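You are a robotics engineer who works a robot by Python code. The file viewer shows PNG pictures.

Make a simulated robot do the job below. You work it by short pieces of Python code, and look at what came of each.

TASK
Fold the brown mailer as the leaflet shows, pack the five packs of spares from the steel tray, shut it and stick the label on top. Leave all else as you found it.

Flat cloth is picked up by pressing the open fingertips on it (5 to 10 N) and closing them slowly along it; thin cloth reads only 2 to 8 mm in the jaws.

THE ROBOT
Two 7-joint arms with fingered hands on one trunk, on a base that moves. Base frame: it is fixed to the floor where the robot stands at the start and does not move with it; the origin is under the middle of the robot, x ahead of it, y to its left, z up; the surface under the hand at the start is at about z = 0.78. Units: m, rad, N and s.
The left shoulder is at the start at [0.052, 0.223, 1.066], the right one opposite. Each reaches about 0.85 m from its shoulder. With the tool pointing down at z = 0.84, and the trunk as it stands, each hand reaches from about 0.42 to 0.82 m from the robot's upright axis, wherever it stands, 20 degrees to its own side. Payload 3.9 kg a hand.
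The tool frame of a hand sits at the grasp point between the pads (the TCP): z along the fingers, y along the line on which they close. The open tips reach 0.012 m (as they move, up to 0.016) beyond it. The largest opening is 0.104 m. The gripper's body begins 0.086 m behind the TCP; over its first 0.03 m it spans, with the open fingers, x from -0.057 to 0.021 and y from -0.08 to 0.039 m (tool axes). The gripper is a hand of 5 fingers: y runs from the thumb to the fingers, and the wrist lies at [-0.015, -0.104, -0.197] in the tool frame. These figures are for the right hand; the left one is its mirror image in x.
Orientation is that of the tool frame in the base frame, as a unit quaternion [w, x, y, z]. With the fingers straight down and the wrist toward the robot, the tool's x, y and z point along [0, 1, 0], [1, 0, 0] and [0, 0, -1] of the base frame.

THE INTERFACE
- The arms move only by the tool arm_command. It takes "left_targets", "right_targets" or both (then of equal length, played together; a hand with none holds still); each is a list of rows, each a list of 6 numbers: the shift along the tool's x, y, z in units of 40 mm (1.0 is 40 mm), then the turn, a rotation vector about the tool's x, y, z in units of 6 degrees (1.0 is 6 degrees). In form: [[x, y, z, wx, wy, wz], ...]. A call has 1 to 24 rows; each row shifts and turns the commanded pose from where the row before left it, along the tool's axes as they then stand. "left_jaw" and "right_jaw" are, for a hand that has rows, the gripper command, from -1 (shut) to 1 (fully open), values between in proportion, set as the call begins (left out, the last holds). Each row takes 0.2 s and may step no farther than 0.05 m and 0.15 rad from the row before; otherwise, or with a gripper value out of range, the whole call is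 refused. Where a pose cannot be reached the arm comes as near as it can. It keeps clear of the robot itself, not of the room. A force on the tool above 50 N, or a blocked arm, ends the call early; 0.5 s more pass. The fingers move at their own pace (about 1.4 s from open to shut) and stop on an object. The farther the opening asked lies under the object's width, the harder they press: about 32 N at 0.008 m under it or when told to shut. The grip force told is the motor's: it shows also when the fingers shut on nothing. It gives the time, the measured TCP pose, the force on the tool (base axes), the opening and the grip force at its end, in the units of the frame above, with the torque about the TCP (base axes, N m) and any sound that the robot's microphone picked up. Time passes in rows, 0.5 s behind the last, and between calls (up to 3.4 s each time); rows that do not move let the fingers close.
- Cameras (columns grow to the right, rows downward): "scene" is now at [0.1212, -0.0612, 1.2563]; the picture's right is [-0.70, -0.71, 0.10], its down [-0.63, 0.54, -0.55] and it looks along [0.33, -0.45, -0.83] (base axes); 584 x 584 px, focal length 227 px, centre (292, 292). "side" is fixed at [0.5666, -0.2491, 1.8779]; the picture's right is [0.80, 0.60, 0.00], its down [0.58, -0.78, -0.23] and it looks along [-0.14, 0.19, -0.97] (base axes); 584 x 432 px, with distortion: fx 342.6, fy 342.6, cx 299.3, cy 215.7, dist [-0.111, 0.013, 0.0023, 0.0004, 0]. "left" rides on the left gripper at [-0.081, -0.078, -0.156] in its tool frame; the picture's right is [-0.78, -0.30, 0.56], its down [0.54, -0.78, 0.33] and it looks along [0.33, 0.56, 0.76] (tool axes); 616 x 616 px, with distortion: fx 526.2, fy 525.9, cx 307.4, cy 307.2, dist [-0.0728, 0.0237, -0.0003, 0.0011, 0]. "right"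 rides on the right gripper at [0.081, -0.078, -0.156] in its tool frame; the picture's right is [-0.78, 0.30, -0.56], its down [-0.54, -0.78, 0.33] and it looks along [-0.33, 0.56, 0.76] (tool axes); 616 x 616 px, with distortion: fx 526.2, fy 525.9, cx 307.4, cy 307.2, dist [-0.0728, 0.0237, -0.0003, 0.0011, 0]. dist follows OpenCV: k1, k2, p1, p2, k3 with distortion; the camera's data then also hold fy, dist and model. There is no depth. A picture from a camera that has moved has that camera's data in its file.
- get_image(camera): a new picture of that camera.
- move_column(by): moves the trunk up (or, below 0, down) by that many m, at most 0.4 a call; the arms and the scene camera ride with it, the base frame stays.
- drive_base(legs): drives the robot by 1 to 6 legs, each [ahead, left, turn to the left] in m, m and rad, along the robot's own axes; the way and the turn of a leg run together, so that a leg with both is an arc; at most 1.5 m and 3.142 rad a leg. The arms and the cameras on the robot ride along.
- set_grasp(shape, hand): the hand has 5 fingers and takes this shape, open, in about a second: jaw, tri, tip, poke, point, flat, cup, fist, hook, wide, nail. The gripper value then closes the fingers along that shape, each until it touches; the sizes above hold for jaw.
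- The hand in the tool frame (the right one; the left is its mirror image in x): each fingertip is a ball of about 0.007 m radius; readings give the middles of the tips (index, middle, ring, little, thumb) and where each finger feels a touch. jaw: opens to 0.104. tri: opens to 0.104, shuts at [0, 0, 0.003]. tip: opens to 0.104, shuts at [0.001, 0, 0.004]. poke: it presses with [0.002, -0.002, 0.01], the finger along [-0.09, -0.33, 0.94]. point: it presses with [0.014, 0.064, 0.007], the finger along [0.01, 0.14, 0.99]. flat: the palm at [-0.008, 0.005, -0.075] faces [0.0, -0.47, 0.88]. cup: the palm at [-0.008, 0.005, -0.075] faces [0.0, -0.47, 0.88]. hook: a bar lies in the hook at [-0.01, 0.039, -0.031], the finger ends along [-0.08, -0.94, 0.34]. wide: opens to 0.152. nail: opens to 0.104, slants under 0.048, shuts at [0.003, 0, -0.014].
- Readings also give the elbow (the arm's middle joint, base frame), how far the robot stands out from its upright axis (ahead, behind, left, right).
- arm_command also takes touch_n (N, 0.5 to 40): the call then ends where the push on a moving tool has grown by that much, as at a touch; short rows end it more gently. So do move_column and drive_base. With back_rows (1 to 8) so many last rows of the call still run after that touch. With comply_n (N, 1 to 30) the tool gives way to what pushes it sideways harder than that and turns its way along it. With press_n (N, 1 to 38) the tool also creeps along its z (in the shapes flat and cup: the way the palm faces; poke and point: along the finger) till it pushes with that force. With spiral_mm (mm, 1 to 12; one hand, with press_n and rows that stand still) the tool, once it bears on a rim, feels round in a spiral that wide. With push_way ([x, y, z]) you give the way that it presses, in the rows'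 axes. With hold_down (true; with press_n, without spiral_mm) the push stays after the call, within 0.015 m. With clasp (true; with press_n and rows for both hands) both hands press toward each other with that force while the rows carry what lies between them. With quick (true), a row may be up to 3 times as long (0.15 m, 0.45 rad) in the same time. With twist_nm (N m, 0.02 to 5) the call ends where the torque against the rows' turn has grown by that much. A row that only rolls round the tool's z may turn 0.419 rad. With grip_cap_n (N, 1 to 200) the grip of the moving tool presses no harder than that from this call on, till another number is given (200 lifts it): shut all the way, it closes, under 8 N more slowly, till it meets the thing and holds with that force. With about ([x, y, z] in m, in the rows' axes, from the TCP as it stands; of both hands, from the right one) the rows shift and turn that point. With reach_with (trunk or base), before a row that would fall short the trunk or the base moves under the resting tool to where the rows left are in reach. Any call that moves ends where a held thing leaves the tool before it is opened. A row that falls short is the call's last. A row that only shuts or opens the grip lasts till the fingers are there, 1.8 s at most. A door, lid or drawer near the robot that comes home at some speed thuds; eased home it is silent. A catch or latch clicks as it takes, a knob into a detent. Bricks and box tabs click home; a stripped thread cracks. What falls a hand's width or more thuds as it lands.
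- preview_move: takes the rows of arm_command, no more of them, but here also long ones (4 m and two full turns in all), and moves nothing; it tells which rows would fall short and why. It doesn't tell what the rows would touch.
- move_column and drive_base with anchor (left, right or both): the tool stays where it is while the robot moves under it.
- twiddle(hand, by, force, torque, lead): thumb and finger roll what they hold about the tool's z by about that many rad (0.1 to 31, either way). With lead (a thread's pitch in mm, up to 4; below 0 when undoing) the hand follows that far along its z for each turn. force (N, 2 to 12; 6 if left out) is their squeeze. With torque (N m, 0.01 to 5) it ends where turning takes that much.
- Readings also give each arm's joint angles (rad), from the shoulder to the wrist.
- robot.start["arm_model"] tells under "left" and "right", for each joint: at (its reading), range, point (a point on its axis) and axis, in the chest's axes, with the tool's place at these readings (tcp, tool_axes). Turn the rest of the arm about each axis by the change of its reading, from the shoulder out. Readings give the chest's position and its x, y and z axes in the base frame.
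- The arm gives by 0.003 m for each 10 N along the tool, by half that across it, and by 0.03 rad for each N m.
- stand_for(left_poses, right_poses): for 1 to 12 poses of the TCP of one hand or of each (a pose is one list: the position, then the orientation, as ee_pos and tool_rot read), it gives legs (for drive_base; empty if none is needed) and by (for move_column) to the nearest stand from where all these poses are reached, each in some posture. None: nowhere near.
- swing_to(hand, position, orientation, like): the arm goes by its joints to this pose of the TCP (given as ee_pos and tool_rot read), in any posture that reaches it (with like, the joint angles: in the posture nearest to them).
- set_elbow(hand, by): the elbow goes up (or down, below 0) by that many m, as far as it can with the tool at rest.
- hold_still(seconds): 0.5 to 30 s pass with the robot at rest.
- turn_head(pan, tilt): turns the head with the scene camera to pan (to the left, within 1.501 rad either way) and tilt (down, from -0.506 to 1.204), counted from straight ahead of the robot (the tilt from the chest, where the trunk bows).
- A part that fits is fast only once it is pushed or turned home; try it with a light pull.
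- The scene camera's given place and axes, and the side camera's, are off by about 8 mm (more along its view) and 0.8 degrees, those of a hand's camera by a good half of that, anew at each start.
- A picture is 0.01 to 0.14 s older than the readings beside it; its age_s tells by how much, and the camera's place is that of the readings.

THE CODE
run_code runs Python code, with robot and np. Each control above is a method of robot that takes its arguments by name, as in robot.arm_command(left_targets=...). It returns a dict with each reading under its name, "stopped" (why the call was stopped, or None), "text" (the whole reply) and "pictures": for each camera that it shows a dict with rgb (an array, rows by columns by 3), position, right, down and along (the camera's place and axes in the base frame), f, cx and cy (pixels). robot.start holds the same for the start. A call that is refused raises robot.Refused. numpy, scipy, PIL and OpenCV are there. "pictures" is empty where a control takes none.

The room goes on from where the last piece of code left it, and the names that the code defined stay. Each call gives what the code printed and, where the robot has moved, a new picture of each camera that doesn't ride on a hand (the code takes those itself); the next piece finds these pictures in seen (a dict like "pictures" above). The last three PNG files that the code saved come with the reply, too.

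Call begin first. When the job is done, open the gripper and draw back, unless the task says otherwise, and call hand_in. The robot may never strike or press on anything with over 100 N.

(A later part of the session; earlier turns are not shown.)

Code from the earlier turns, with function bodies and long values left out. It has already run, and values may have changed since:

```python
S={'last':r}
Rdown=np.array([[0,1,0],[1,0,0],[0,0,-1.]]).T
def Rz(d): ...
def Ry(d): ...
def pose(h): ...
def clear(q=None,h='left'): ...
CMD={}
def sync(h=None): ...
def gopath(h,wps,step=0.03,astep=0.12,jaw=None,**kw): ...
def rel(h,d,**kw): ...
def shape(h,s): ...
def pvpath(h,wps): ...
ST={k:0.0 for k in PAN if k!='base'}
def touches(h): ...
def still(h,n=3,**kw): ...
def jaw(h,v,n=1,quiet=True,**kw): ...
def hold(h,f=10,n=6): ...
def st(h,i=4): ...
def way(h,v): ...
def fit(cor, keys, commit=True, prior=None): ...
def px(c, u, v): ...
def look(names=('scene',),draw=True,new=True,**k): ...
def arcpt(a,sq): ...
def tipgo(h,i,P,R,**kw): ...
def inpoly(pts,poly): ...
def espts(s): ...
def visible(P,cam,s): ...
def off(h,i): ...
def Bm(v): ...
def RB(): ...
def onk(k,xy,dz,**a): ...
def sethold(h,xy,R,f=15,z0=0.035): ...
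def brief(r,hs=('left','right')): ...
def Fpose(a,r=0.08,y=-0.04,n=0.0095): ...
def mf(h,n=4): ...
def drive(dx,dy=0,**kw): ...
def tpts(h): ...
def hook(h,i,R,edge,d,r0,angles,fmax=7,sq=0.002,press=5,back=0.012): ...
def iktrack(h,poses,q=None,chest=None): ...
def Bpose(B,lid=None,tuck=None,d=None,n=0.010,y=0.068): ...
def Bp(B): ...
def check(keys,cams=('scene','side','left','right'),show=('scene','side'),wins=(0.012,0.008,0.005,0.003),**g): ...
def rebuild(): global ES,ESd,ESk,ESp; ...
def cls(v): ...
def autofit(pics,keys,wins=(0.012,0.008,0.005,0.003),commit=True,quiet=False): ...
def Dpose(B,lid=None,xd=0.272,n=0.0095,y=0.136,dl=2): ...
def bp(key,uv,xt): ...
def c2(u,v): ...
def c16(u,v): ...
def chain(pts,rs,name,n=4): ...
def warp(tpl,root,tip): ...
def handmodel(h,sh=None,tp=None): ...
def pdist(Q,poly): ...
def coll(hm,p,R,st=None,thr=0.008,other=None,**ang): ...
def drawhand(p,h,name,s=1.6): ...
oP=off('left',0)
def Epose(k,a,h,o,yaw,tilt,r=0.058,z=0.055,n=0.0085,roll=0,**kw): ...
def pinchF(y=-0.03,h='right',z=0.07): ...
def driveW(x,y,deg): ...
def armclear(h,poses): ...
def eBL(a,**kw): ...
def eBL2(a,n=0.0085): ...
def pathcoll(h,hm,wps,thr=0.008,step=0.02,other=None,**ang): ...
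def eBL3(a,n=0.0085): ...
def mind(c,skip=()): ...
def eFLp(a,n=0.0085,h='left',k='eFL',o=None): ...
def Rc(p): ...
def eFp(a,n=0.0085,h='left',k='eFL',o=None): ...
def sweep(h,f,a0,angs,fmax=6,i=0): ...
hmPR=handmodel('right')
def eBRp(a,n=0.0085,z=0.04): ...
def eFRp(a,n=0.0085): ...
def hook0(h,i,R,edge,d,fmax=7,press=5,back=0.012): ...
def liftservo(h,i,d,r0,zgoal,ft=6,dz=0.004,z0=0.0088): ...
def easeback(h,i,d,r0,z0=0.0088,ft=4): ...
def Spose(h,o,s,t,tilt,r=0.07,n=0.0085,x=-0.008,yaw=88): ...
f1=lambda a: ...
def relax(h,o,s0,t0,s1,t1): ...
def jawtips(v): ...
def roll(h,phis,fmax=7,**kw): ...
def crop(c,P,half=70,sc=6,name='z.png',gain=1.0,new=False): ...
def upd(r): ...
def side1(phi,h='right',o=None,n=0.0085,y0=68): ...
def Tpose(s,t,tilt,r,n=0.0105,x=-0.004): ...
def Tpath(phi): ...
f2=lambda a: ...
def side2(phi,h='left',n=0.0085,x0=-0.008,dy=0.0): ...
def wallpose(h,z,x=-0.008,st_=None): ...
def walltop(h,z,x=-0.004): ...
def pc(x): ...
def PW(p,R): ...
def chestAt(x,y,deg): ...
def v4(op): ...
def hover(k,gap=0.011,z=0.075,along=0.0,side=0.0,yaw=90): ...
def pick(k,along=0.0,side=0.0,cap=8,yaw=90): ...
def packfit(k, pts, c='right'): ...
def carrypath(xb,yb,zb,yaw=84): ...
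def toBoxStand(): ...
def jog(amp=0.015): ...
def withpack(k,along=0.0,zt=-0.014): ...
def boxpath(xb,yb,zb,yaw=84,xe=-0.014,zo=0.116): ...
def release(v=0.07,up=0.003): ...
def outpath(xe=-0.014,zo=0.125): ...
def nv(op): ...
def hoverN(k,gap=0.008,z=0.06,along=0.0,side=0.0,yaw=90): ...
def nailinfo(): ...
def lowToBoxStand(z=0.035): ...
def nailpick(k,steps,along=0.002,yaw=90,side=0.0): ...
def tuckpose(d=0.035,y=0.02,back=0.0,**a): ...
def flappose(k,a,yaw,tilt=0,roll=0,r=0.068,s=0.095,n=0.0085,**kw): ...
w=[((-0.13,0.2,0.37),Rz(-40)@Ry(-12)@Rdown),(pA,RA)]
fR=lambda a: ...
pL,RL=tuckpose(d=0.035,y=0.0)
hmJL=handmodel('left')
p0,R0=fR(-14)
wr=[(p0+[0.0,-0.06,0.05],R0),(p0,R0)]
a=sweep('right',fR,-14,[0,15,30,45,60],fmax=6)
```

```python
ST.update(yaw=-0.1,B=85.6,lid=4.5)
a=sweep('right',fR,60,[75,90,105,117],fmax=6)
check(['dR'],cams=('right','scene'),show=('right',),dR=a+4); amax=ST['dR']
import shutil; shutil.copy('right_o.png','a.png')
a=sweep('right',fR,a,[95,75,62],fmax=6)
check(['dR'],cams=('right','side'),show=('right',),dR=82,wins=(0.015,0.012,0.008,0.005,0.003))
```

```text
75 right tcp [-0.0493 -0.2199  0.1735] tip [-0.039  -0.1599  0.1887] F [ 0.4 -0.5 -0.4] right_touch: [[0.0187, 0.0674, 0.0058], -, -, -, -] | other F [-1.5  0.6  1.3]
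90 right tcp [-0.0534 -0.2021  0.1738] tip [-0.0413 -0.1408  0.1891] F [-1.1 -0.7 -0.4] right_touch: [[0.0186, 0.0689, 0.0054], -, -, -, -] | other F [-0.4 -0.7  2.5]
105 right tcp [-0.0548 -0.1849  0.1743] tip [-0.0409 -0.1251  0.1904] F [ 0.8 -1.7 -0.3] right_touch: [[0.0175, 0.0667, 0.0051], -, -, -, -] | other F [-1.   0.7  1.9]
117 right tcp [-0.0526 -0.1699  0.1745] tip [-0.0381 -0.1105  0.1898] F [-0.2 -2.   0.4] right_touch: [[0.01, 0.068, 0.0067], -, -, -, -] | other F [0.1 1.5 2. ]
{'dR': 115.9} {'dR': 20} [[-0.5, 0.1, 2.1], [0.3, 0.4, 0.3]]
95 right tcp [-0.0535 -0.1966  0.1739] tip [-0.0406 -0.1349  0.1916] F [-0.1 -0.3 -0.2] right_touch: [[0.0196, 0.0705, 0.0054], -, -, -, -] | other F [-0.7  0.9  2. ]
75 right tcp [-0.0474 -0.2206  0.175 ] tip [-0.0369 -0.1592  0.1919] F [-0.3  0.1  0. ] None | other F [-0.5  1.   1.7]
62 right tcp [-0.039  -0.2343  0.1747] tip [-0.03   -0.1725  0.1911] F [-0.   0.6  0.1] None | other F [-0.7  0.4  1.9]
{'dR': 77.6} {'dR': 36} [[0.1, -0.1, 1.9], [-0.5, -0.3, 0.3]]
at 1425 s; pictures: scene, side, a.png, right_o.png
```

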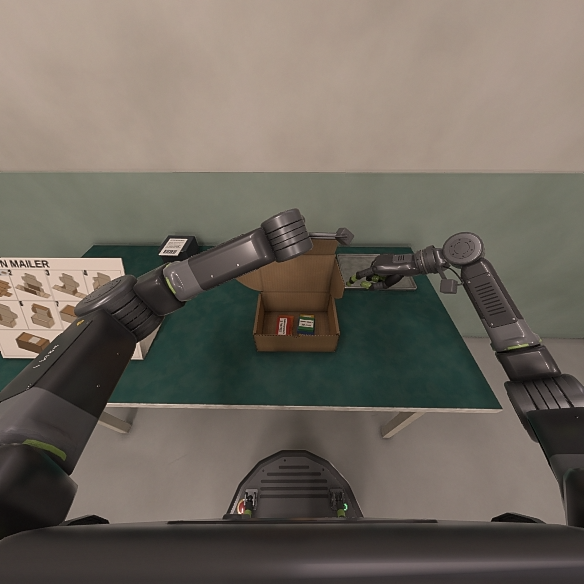

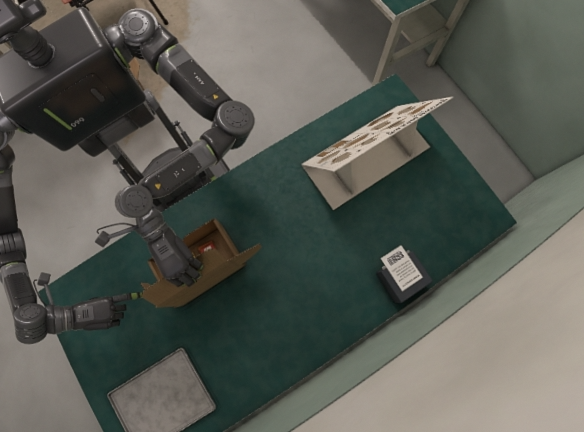

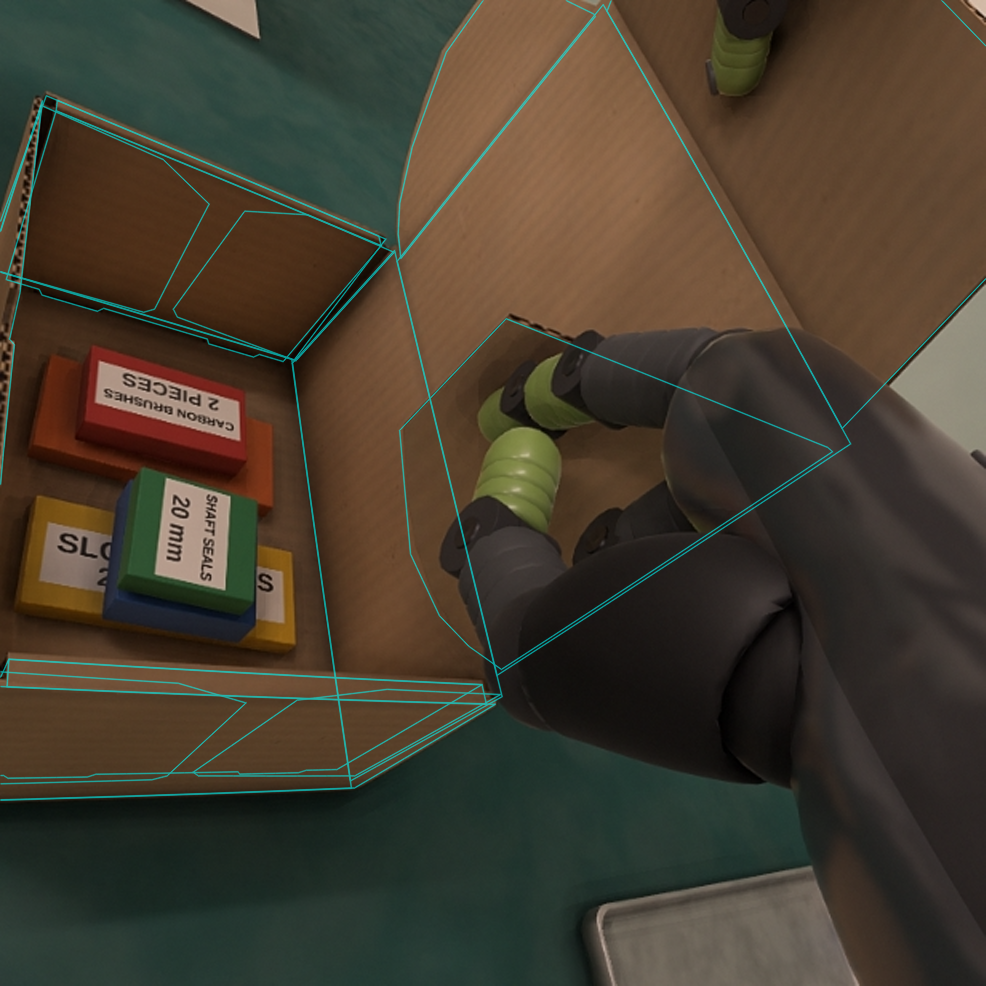

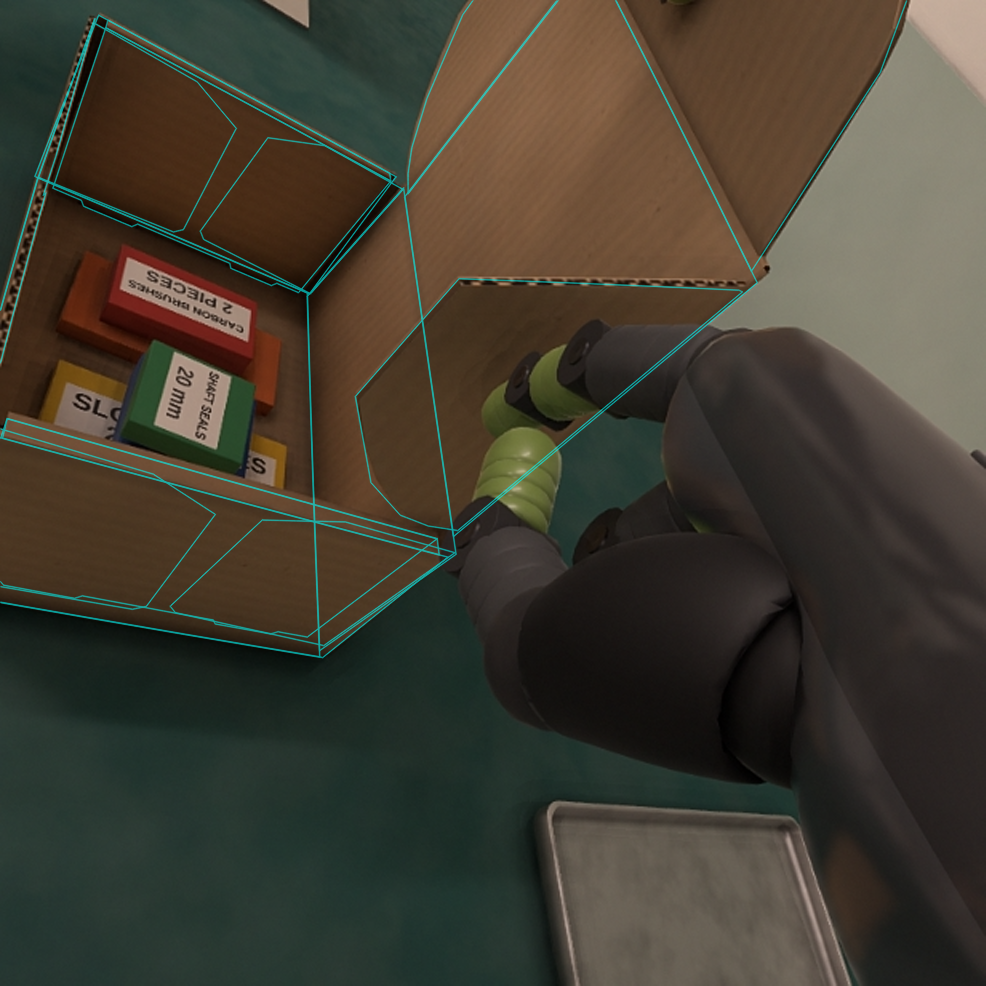

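```python
a=sweep('right',fR,62,[90,112,122,130],fmax=6)
check(['dR'],cams=('right','scene'),show=('right',),dR=a-1); amax=ST['dR']
shutil.copy('right_o.png','a.png')
a=sweep('right',fR,a,[105,85,70],fmax=6)
check(['dR'],cams=('right','side'),show=('right',),dR=88,wins=(0.012,0.008,0.005,0.003))
```

```text
90 right tcp [-0.0551 -0.2034  0.1742] tip [-0.0433 -0.1431  0.1888] F [ 0.1 -0.8  0.2] right_touch: [[0.0185, 0.0665, 0.006], -, -, -, -] | other F [0.7 1.3 2.3]
112 right tcp [-0.0548 -0.1764  0.175 ] tip [-0.0406 -0.1164  0.1906] F [-0.3 -1.   0.4] right_touch: [[0.0099, 0.0694, 0.0052], -, -, -, -] | other F [-0.7 -0.   2. ]
122 right tcp [-0.0512 -0.1658  0.1751] tip [-0.0358 -0.1065  0.192 ] F [-0.5 -1.1 -0.2] right_touch: [[0.0095, 0.0673, 0.0057], -, -, -, -] | other F [0.3 0.  2.3]
130 right tcp [-0.0472 -0.1549  0.1753] tip [-0.0313 -0.0956  0.1919] F [-1.2 -1.1 -1.1] right_touch: [[0.0105, 0.0696, 0.0047], -, -, -, -] | other F [0.2 0.7 2.6]
{'dR': 129.3} {'dR': 19} [[-0.0, -0.0, 2.0], [0.4, 0.6, 0.3]]
105 right tcp [-0.0545 -0.1827  0.1742] tip [-0.0399 -0.12    0.1911] F [ 0.8 -0.9  0.7] right_touch: [[0.0109, 0.0721, 0.004], -, -, -, -] | other F [-0.   0.3  1.7]
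85 right tcp [-0.0518 -0.2094  0.1739] tip [-0.0406 -0.1487  0.19  ] F [-0.5  0.  -0.2] None | other F [-0.4  0.1  2.3]
70 right tcp [-0.0442 -0.2237  0.1764] tip [-0.0348 -0.1627  0.1928] F [ 0.4 -0.4 -0.4] None | other F [-0.6  0.3  2. ]
{'dR': 90.0} {'dR': 32} [[0.0, -0.5, 1.8], [-0.5, -0.3, 0.2]]
at 1433 s; pictures: scene, side, a.png, right_o.png
```

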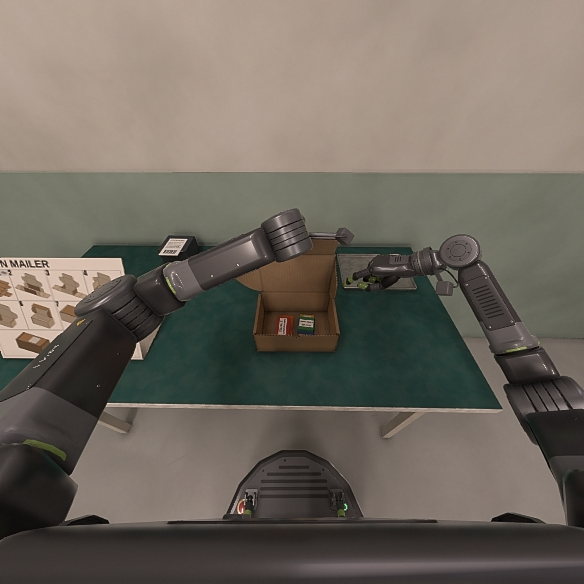

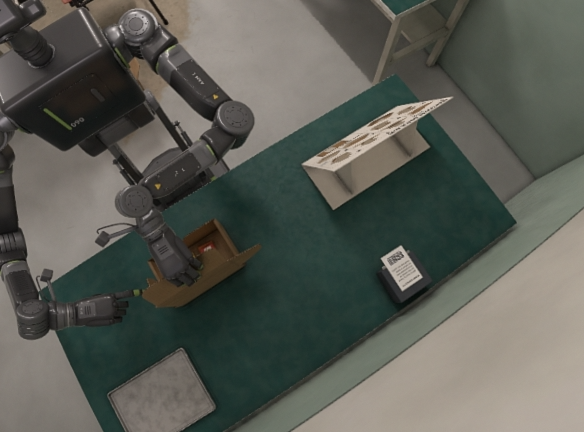

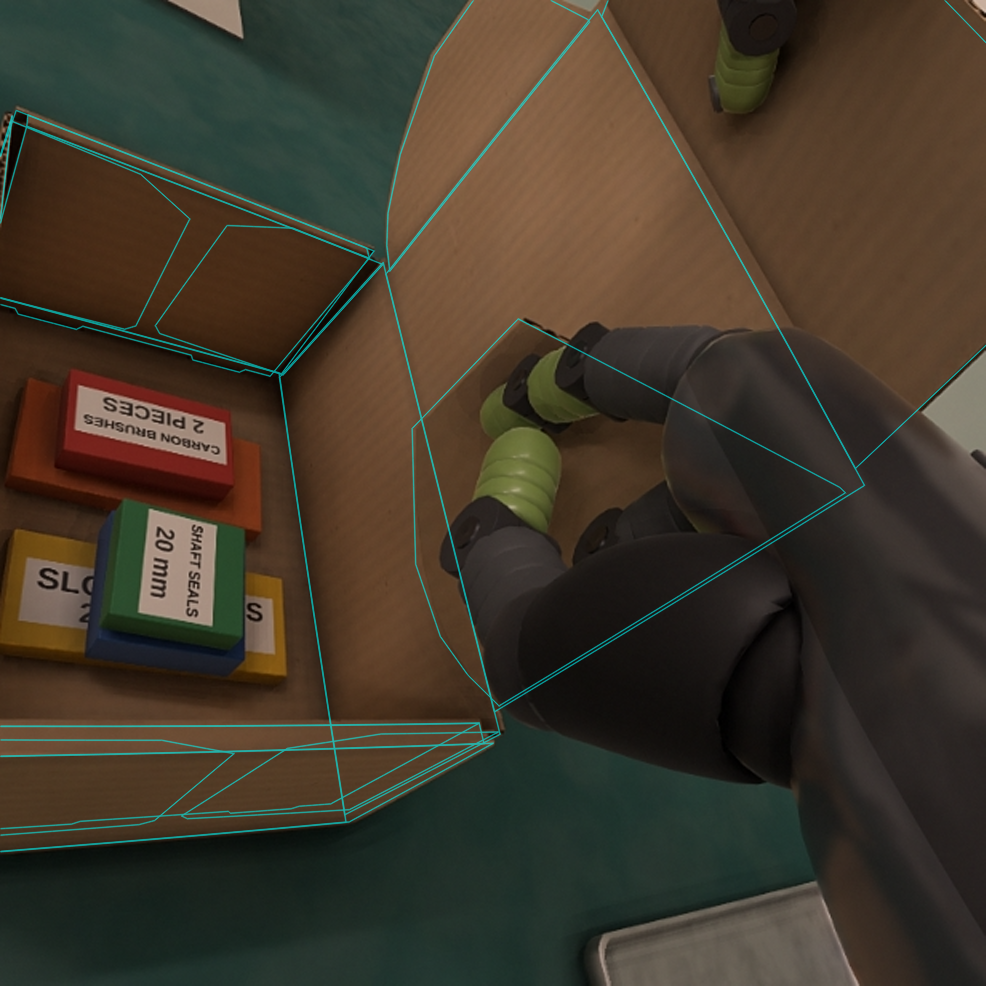

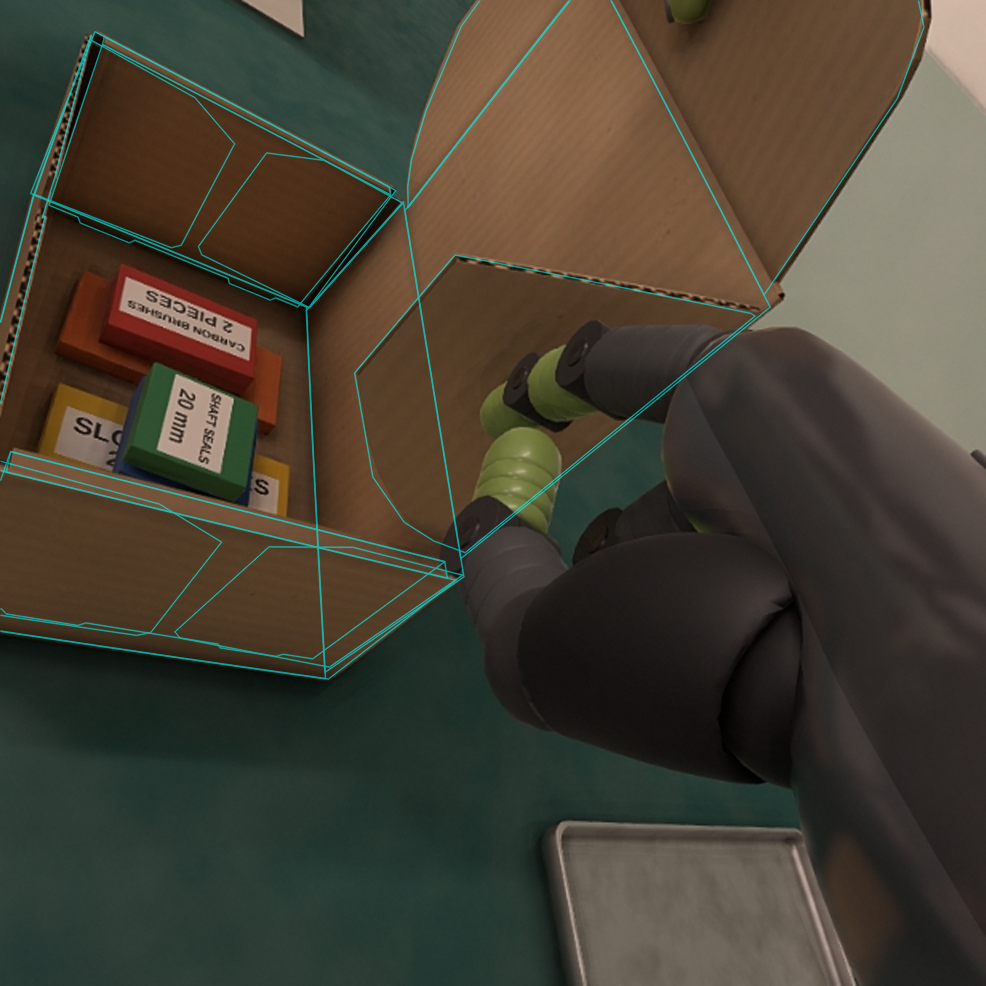

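```python
sync('right'); p,R=CMD['right']
gopath('right',[(p+[0,-0.06,0.03],R),((-0.08,-0.36,0.28),Rz(65)@Ry(-15)@Rdown)],quiet=True)
ST.update(B=86.3,lid=6.8,tuck=23.4,yaw=-0.1)
sync('left'); gopath('left',[tuckpose(d=0.035,y=0.0)],step=0.005,quiet=True); st('left',4)
jaw('left',-0.3,5,grip_cap_n=200); sync('left')
gopath('left',[tuckpose(d=0.035,y=0.0,back=0.085)],step=0.015,quiet=True)
gopath('left',[((-0.11,0.17,0.36),Rz(-40)@Ry(-18)@Rdown),((-0.10,0.27,0.31),Rz(-62)@Ry(-15)@Rdown)],quiet=True); print(S['bad'],clear())
shape('left','point'); shape('right','jaw'); sync(); jaw('right',-0.3,4); sync()
check(['x','y','yaw','lid','tuck','dL','dR','F','B'],cams=('side','left','right'),show=('left','right'))
```

```text
left tcp [ 0.0038 -0.0287  0.2756] tip [-0.0029 -0.0282  0.2699] F [-0.3  3.7  6.9] left_touch: [[-0.0058, -0.0002, 0.0034], [0.0105, 0.0006, 0.0031], [0.0284, -0.0003, 0.0015], [0.0426, -0.0009, -0.0117], [0.0, -0.0029, 0.002]] | other F [-0.4 -0.1  0.4]
False 0.145
{'x': -0.0593, 'y': -0.0294, 'yaw': 1.6, 'lid': 8.9, 'tuck': 25.9, 'dL': -1.4, 'dR': 91.0, 'F': 89.2, 'B': 84.4} {'lid': 91, 'tuck': 96, 'dL': 27, 'dR': 74, 'F': 125, 'B': 56} [[-0.6, -0.7, 0.4], [1.2, 0.9, 0.9], [-0.6, -0.1, 1.2]]
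at 1450 s; pictures: scene, side, left_o.png, right_o.png
```

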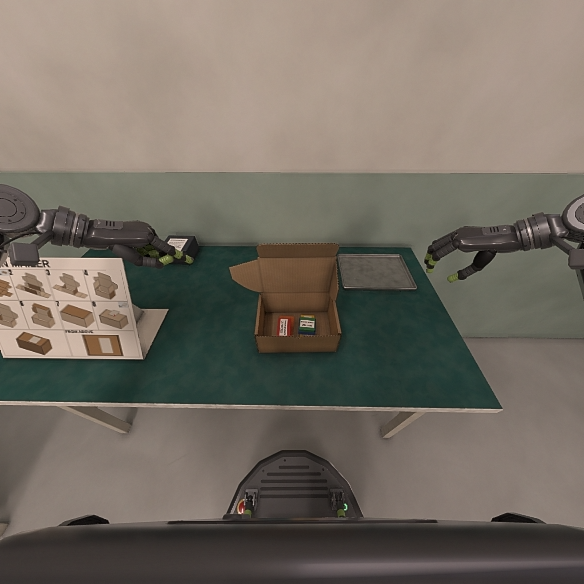

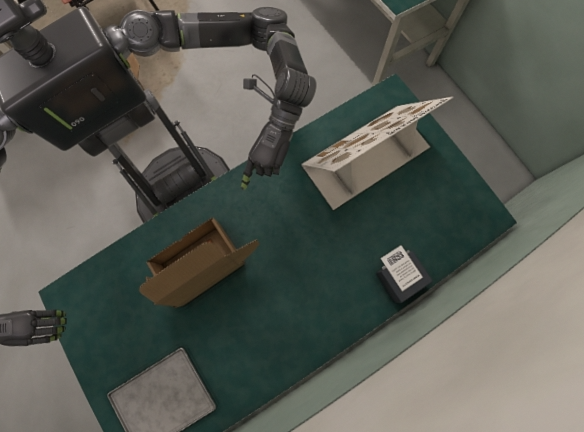

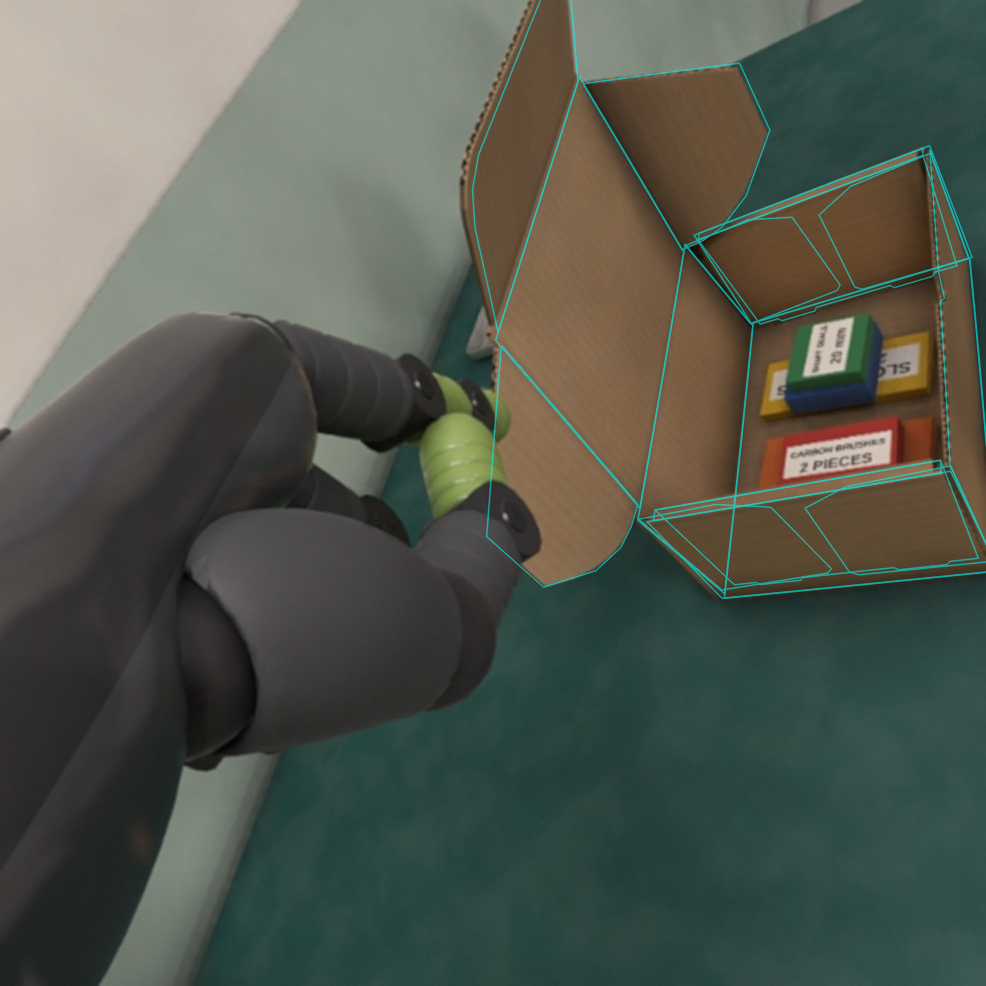

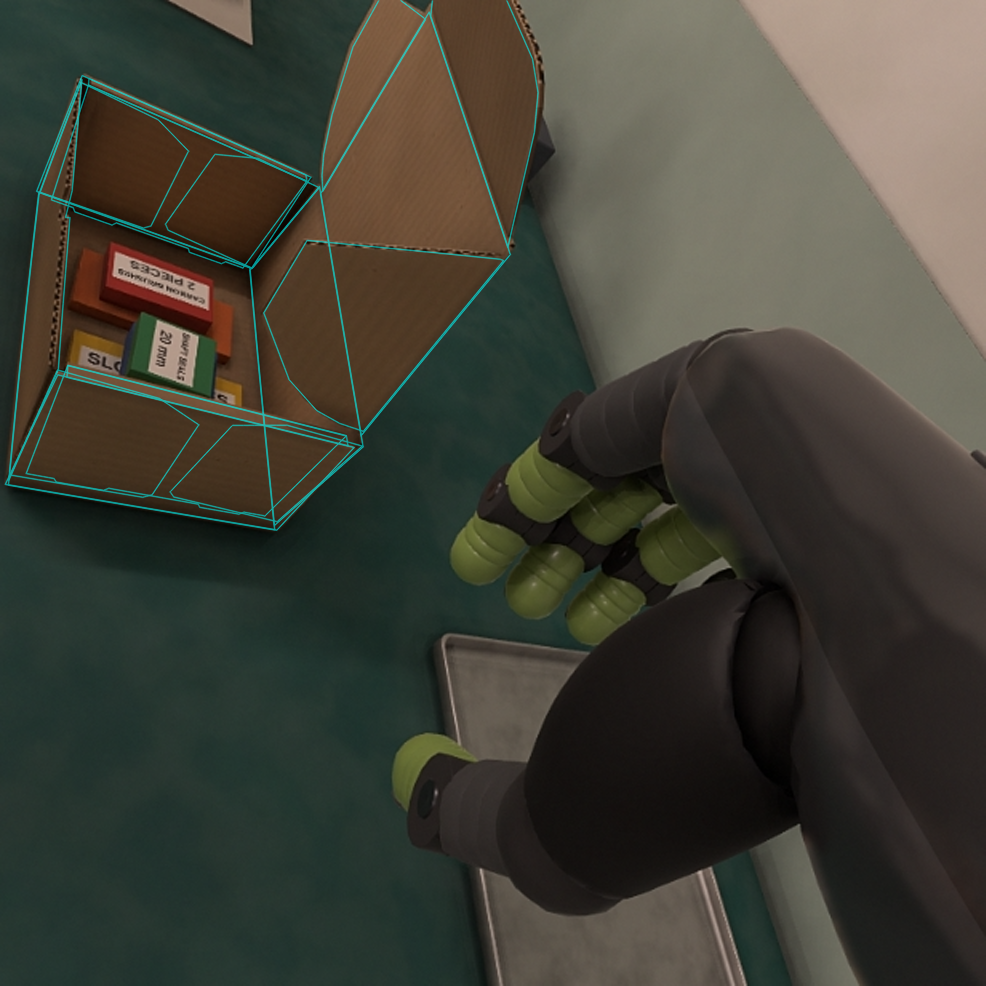

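```python
ST.update(tuck=24.5)
hmJR=handmodel('right'); hmL=handmodel('left'); print(oP,off('left',0))
pA,RA=tuckpose(d=0.035,y=0.0,back=0.085); pR_,RR_=tuckpose(d=0.035,y=0.0)
w=[((-0.12,-0.24,0.37),Rz(40)@Ry(-18)@Rdown),(pA,RA)]
sync(); print(pathcoll('right',hmJR,w+[(pR_,RR_)],thr=0.012,other=(hmL,*pose('left'))))
if pvpath('right',w+[(pR_,RR_)]):
    gopath('right',w,quiet=True); sync('right')
    gopath('right',[tuckpose(d=0.035,y=0.0,back=0.06),(pR_,RR_)],step=0.012,quiet=True); st('right',4)
    still('right',7,jr=-1,grip_cap_n=18,quiet=True); st('right',4); print(S['last']['right_opening'],S['last']['right_finger_force'])
    gopath('right',[tuckpose(d=0.035,y=0.0,lid=ST['lid']-2),tuckpose(d=0.035,y=0.0,lid=ST['lid']-4)],step=0.004,quiet=True); ST['lid']-=3; st('right',4)
    check(['x','y','yaw','lid','tuck','dL','dR','B'],cams=('side','left'),show=('left',))
```

```text
[-0.0136  0.0636 -0.0012] [-0.0134  0.0588  0.0027]
{}
every row is in reach
right tcp [ 0.002  -0.0269  0.2739] tip [-0.0199 -0.028   0.2588] F [-0.1  0.1 -0.4] None | other F [ 0.  -0.4  0. ]
right tcp [ 0.0021 -0.0273  0.2737] tip [-0.004 -0.027  0.267] F [ 0.5 -0.2 -0.3] right_touch: [[0.0071, -0.0001, 0.0027], [-0.0104, -0.0025, 0.0043], [-0.0267, -0.002, 0.0009], [-0.0428, -0.0024, -0.012], [0.0012, -0.0053, 0.0019]] | other F [-0.2 -0.2 -0.1]
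0.0 18.2
right tcp [ 0.0135 -0.0267  0.274 ] tip [ 0.0069 -0.0264  0.2677] F [-0.4 -1.5  0.2] right_touch: [[0.0072, -0.0005, 0.003], [-0.0099, -0.0023, 0.0043], [-0.0265, -0.0023, 0.0004], [-0.042, -0.0031, -0.0121], [0.0004, -0.0043, 0.0019]] | other F [-0.6 -0.8 -0.4]
{'x': -0.062, 'y': -0.0277, 'yaw': 0.5, 'lid': 5.9, 'tuck': 25.0, 'dL': -0.5, 'dR': 91.3, 'B': 84.3} {'lid': 45, 'tuck': 39, 'dL': 25, 'dR': 44, 'B': 38} [[0.2, -0.4, 0.1], [-0.2, 0.4, 1.2]]
at 1460 s; pictures: scene, side, left_o.png
```

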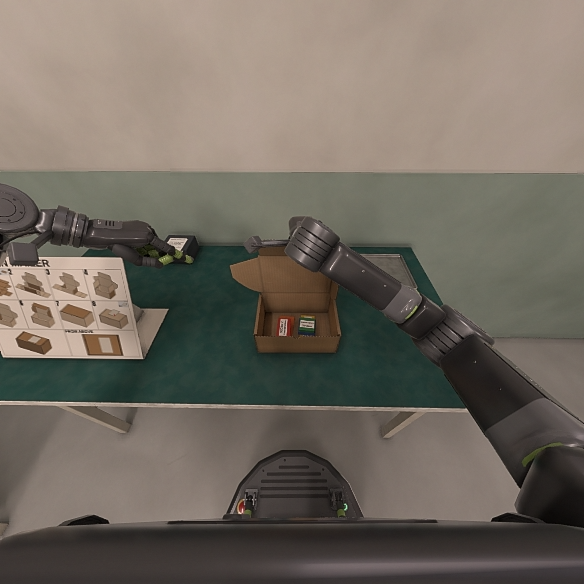

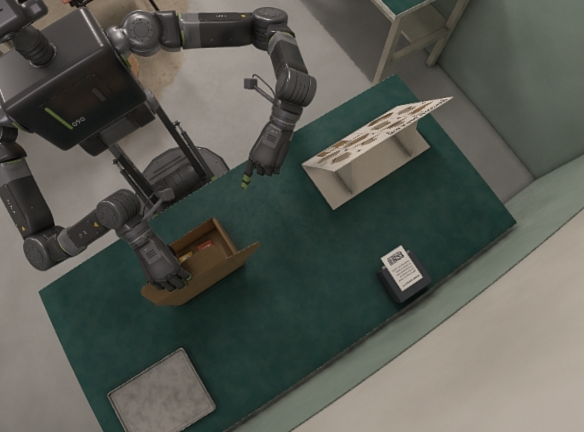

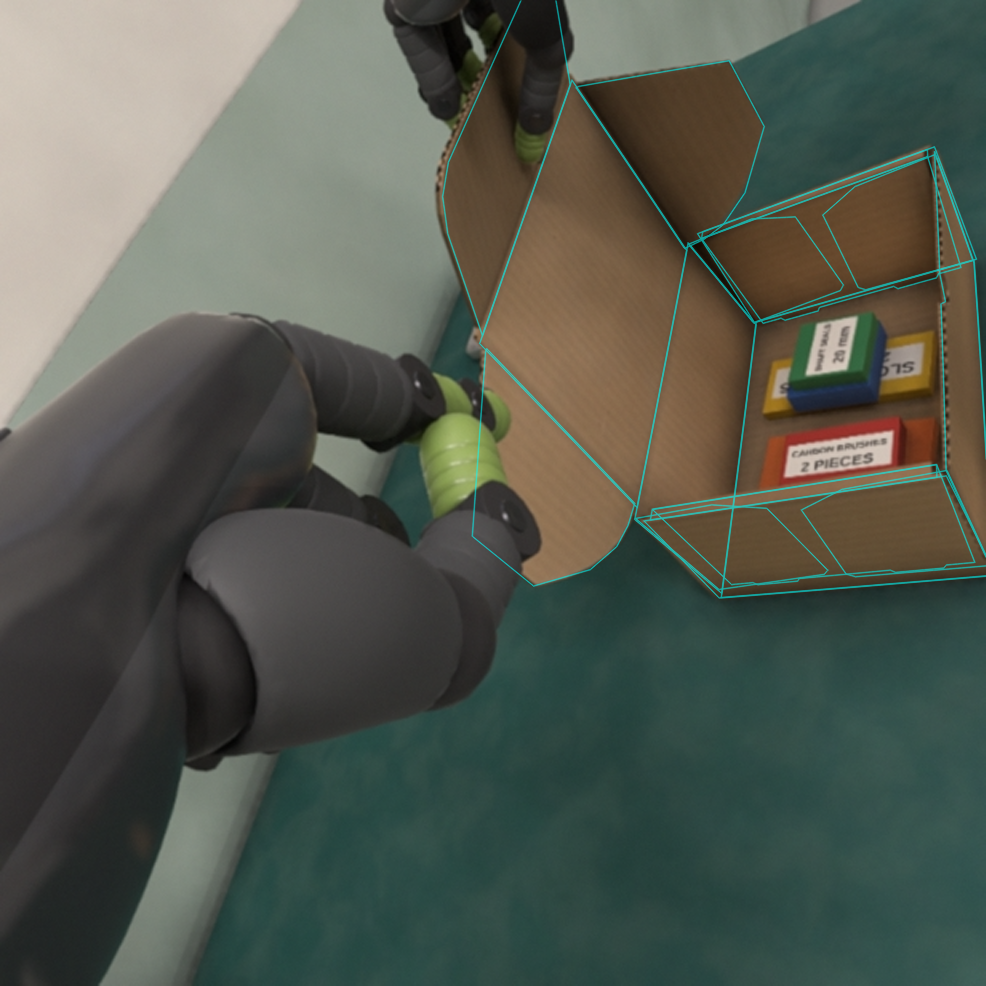

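```python
rel('right',(0,0,-0.001),quiet=True); st('right',4)
oP=off('left',0); hmL=handmodel('left'); print(oP); hmJR=handmodel('right')
fL=lambda a: flappose('dL',a,-np.interp(a,[0,130],[72,60]),-15)
p0,R0=fL(-14); wl=[(p0+[-0.02,0.05,0.10],R0),(p0+[0.0,0.05,0.05],R0),(p0,R0)]
sync('left'); c_=pathcoll('left',hmL,wl,other=(hmJR,*pose('right'))); print(c_)
for a in (30,60,90,110,130): print(a,coll(hmL,*fL(a),thr=0.01,other=(hmJR,*pose('right')),dL=a))
armclear('left',wl+[fL(a) for a in (0,30,60,90,130)]); pvpath('left',wl+[fL(a) for a in (0,30,60,90,130)])
```

```text
right tcp [ 0.0145 -0.0268  0.2734] tip [ 0.008  -0.0264  0.2671] F [-0.8 -2.2  1. ] right_touch: [[0.0068, -0.0016, 0.0032], [-0.01, -0.002, 0.0042], [-0.0271, -0.0022, 0.0002], [-0.0423, -0.0033, -0.0122], [0.001, -0.0037, 0.0019]] | other F [ 1.4 -0.4 -0.4]
[-0.0134  0.0588  0.0027]
{('dL', 'thumb'): 6.4, ('dL', 'thumb_tip'): 3.8}
30 [('dL', 'index', 0.2), ('dL', 'index_tip', -0.0), ('dL', 'thumb_tip', 9.3)]
60 [('dL', 'index', 0.6), ('dL', 'index_tip', -0.0)]
90 [('dL', 'index', 0.8), ('dL', 'index_tip', -0.0)]
110 [('dL', 'index', 0.8), ('dL', 'index_tip', 0.0)]
130 [('dL', 'index', 0.7), ('dL', 'index_tip', 0.0)]
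err mm, margin, leaflet [(np.float64(0.2), 0.52, 0.097), (np.float64(0.1), 0.55, 0.064), (np.float64(0.2), 0.69, 0.065), (np.float64(0.1), 0.7, 0.064), (np.float64(0.1), 0.8, 0.08), (np.float64(0.2), 0.9, 0.115), (np.float64(0.3), 0.81, 0.153), (np.float64(0.2), 0.77, 0.185)]
every row is in reach
at 1461 s; pictures: scene, side
```

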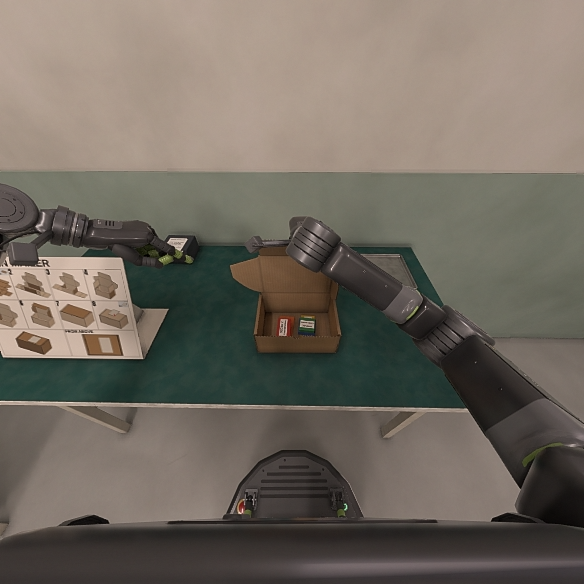

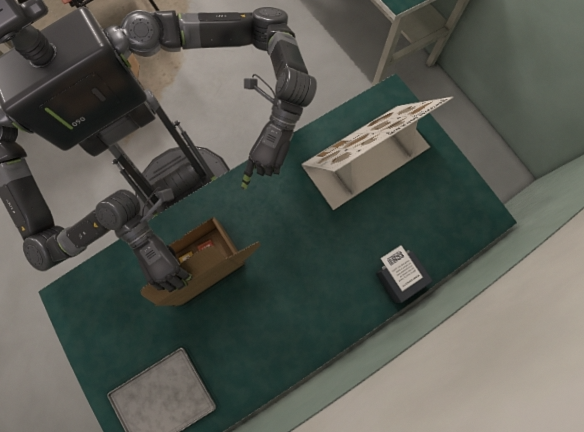

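```python
p0,R0=fL(-18); wl=[(p0+[-0.03,0.02,0.12],R0),(p0+[0.0,0.01,0.06],R0),(p0,R0)]
sync('left'); print(pathcoll('left',hmL,wl,other=(hmJR,*pose('right'))))
for w_ in wl:
    gopath('left',[w_],step=0.02,quiet=True); print(clear(),S['last']['left_elbow'])
    if clear()<0.03 or S['bad']: raise SystemExit
a=sweep('left',fL,-18,[0,20,40,60,80,100,115],fmax=6)
check(['dL'],cams=('left','scene'),show=('left',),dL=a)
```

```text
{('dL', 'thumb'): 7.9, ('dL', 'thumb_tip'): 6.5}
0.128 [0.1552, 0.1394, 1.1288]
0.097 [0.1639, 0.1083, 1.1118]
0.063 [0.1551, 0.1063, 1.0869]
0 left tcp [0.0246 0.209  0.1757] tip [0.0305 0.1502 0.1885] F [ 0.1 -0.6 -0.5] left_touch: [[-0.019, 0.0467, -0.0211], -, -, -, -] | other F [-1.2 -1.9  3.1]
20 left tcp [-0.0004  0.2054  0.1765] tip [0.0086 0.1433 0.195 ] F [ 1.5 -0.2  1. ] left_touch: [[-0.02, 0.0633, -0.0189], -, -, -, -] | other F [-2.2 -1.7  2.5]
40 left tcp [-0.025   0.1973  0.1735] tip [-0.0142  0.1363  0.1888] F [ 1.9  0.9 -0.5] left_touch: [[-0.0186, 0.0671, 0.0051], -, -, -, -] | other F [-1.6 -0.8  2.4]
60 left tcp [-0.0419  0.1812  0.177 ] tip [-0.0315  0.1223  0.1917] F [ 2.  -0.   0.4] left_touch: [[-0.0189, 0.0643, 0.0064], -, -, -, -] | other F [-1.4 -1.4  3.4]
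80 left tcp [-0.0563  0.1601  0.1762] tip [-0.0425  0.1001  0.1918] F [ 0.7  1.9 -1.1] left_touch: [[-0.0205, 0.0676, 0.0045], -, -, -, -] | other F [-0.6 -1.4  2.6]
100 left tcp [-0.0612  0.1342  0.175 ] tip [-0.0452  0.0749  0.1916] F [-0.3  0.8  0.3] left_touch: [[-0.0188, 0.0697, 0.0038], -, -, -, -] | other F [-0.5 -1.   3. ]
115 left tcp [-0.0579  0.1164  0.1751] tip [-0.0411  0.0569  0.1917] F [-1.4  1.7  0.1] left_touch: [[-0.01, 0.0681, 0.0054], -, -, -, -] | other F [-0.5 -1.4  2.5]
{'dL': 114.5} {'dL': 31} [[0.4, 0.0, 2.3], [0.8, -0.3, 0.1]]
at 1474 s; pictures: scene, side, left_o.png
```

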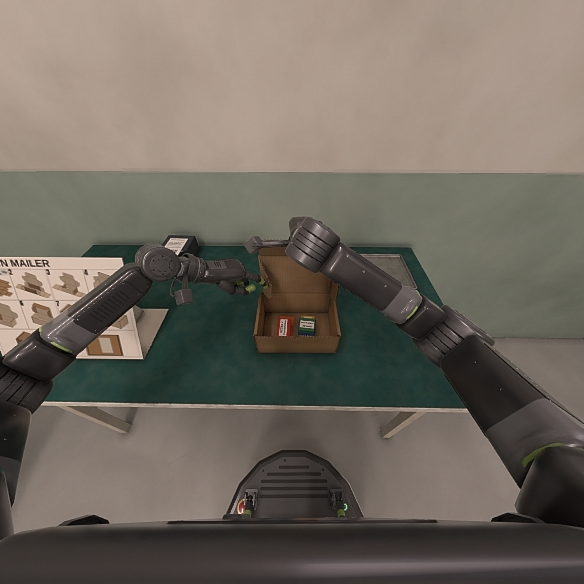

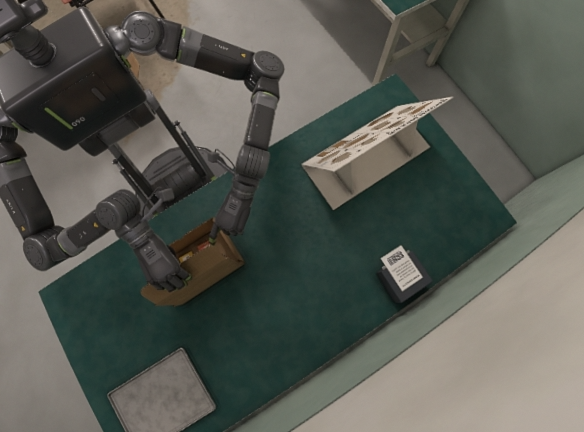

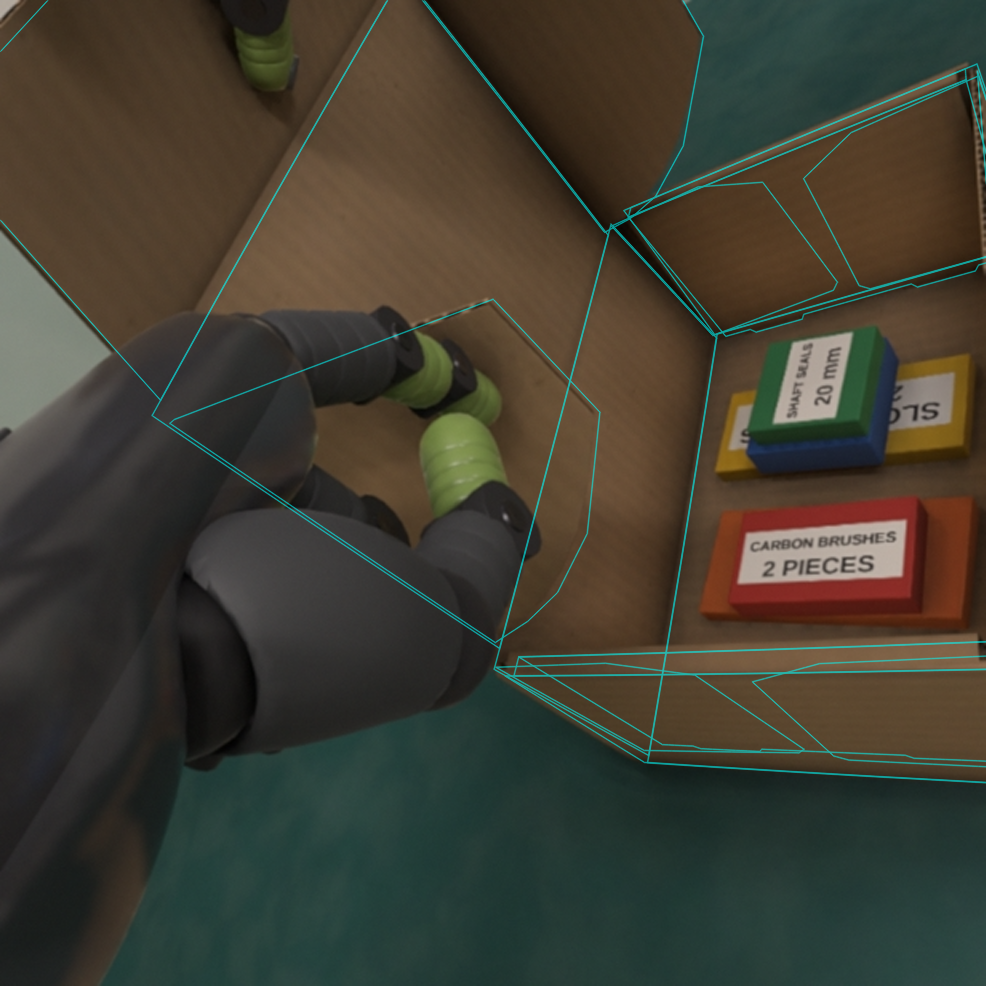

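```python
a=sweep('left',fL,115,[122,128],fmax=6)
a=sweep('left',fL,a,[105,85,70],fmax=6)
check(['x','y','yaw','dL','dR','lid'],cams=('left','side'),show=('left',),dL=88)
```

```text
122 left tcp [-0.056   0.1094  0.1747] tip [-0.0386  0.0502  0.1908] F [-1.   1.4 -0.3] left_touch: [[-0.0098, 0.0679, 0.0045], -, -, -, -] | other F [-1.2 -2.   2.7]
128 left tcp [-0.0538  0.1023  0.1751] tip [-0.0359  0.0443  0.1921] F [-2.1  2.2 -0.5] left_touch: [[-0.011, 0.0686, 0.0045], -, -, -, -] | other F [-0.5 -2.1  2.4]
105 left tcp [-0.0614  0.1287  0.1755] tip [-0.0439  0.0684  0.1919] F [ 0.5  1.  -0.1] left_touch: [[-0.0182, 0.0699, 0.0056], -, -, -, -] | other F [-1.5 -1.2  3.4]
85 left tcp [-0.057   0.1538  0.1772] tip [-0.0424  0.0938  0.1943] F [ 0.6  0.  -0.4] None | other F [-0.1 -1.5  3.1]
70 left tcp [-0.0514  0.1696  0.1778] tip [-0.0381  0.1093  0.1949] F [ 0.  -0.4 -0.3] None | other F [-0.  -2.1  2.4]
{'x': -0.0616, 'y': -0.0265, 'yaw': 0.6, 'dL': 83.9, 'dR': 92.8, 'lid': 5.8} {'dL': 38, 'dR': 27, 'lid': 42} [[0.1, 0.6, 1.4], [-0.1, -0.6, 0.2]]
at 1479 s; pictures: scene, side, left_o.png
```

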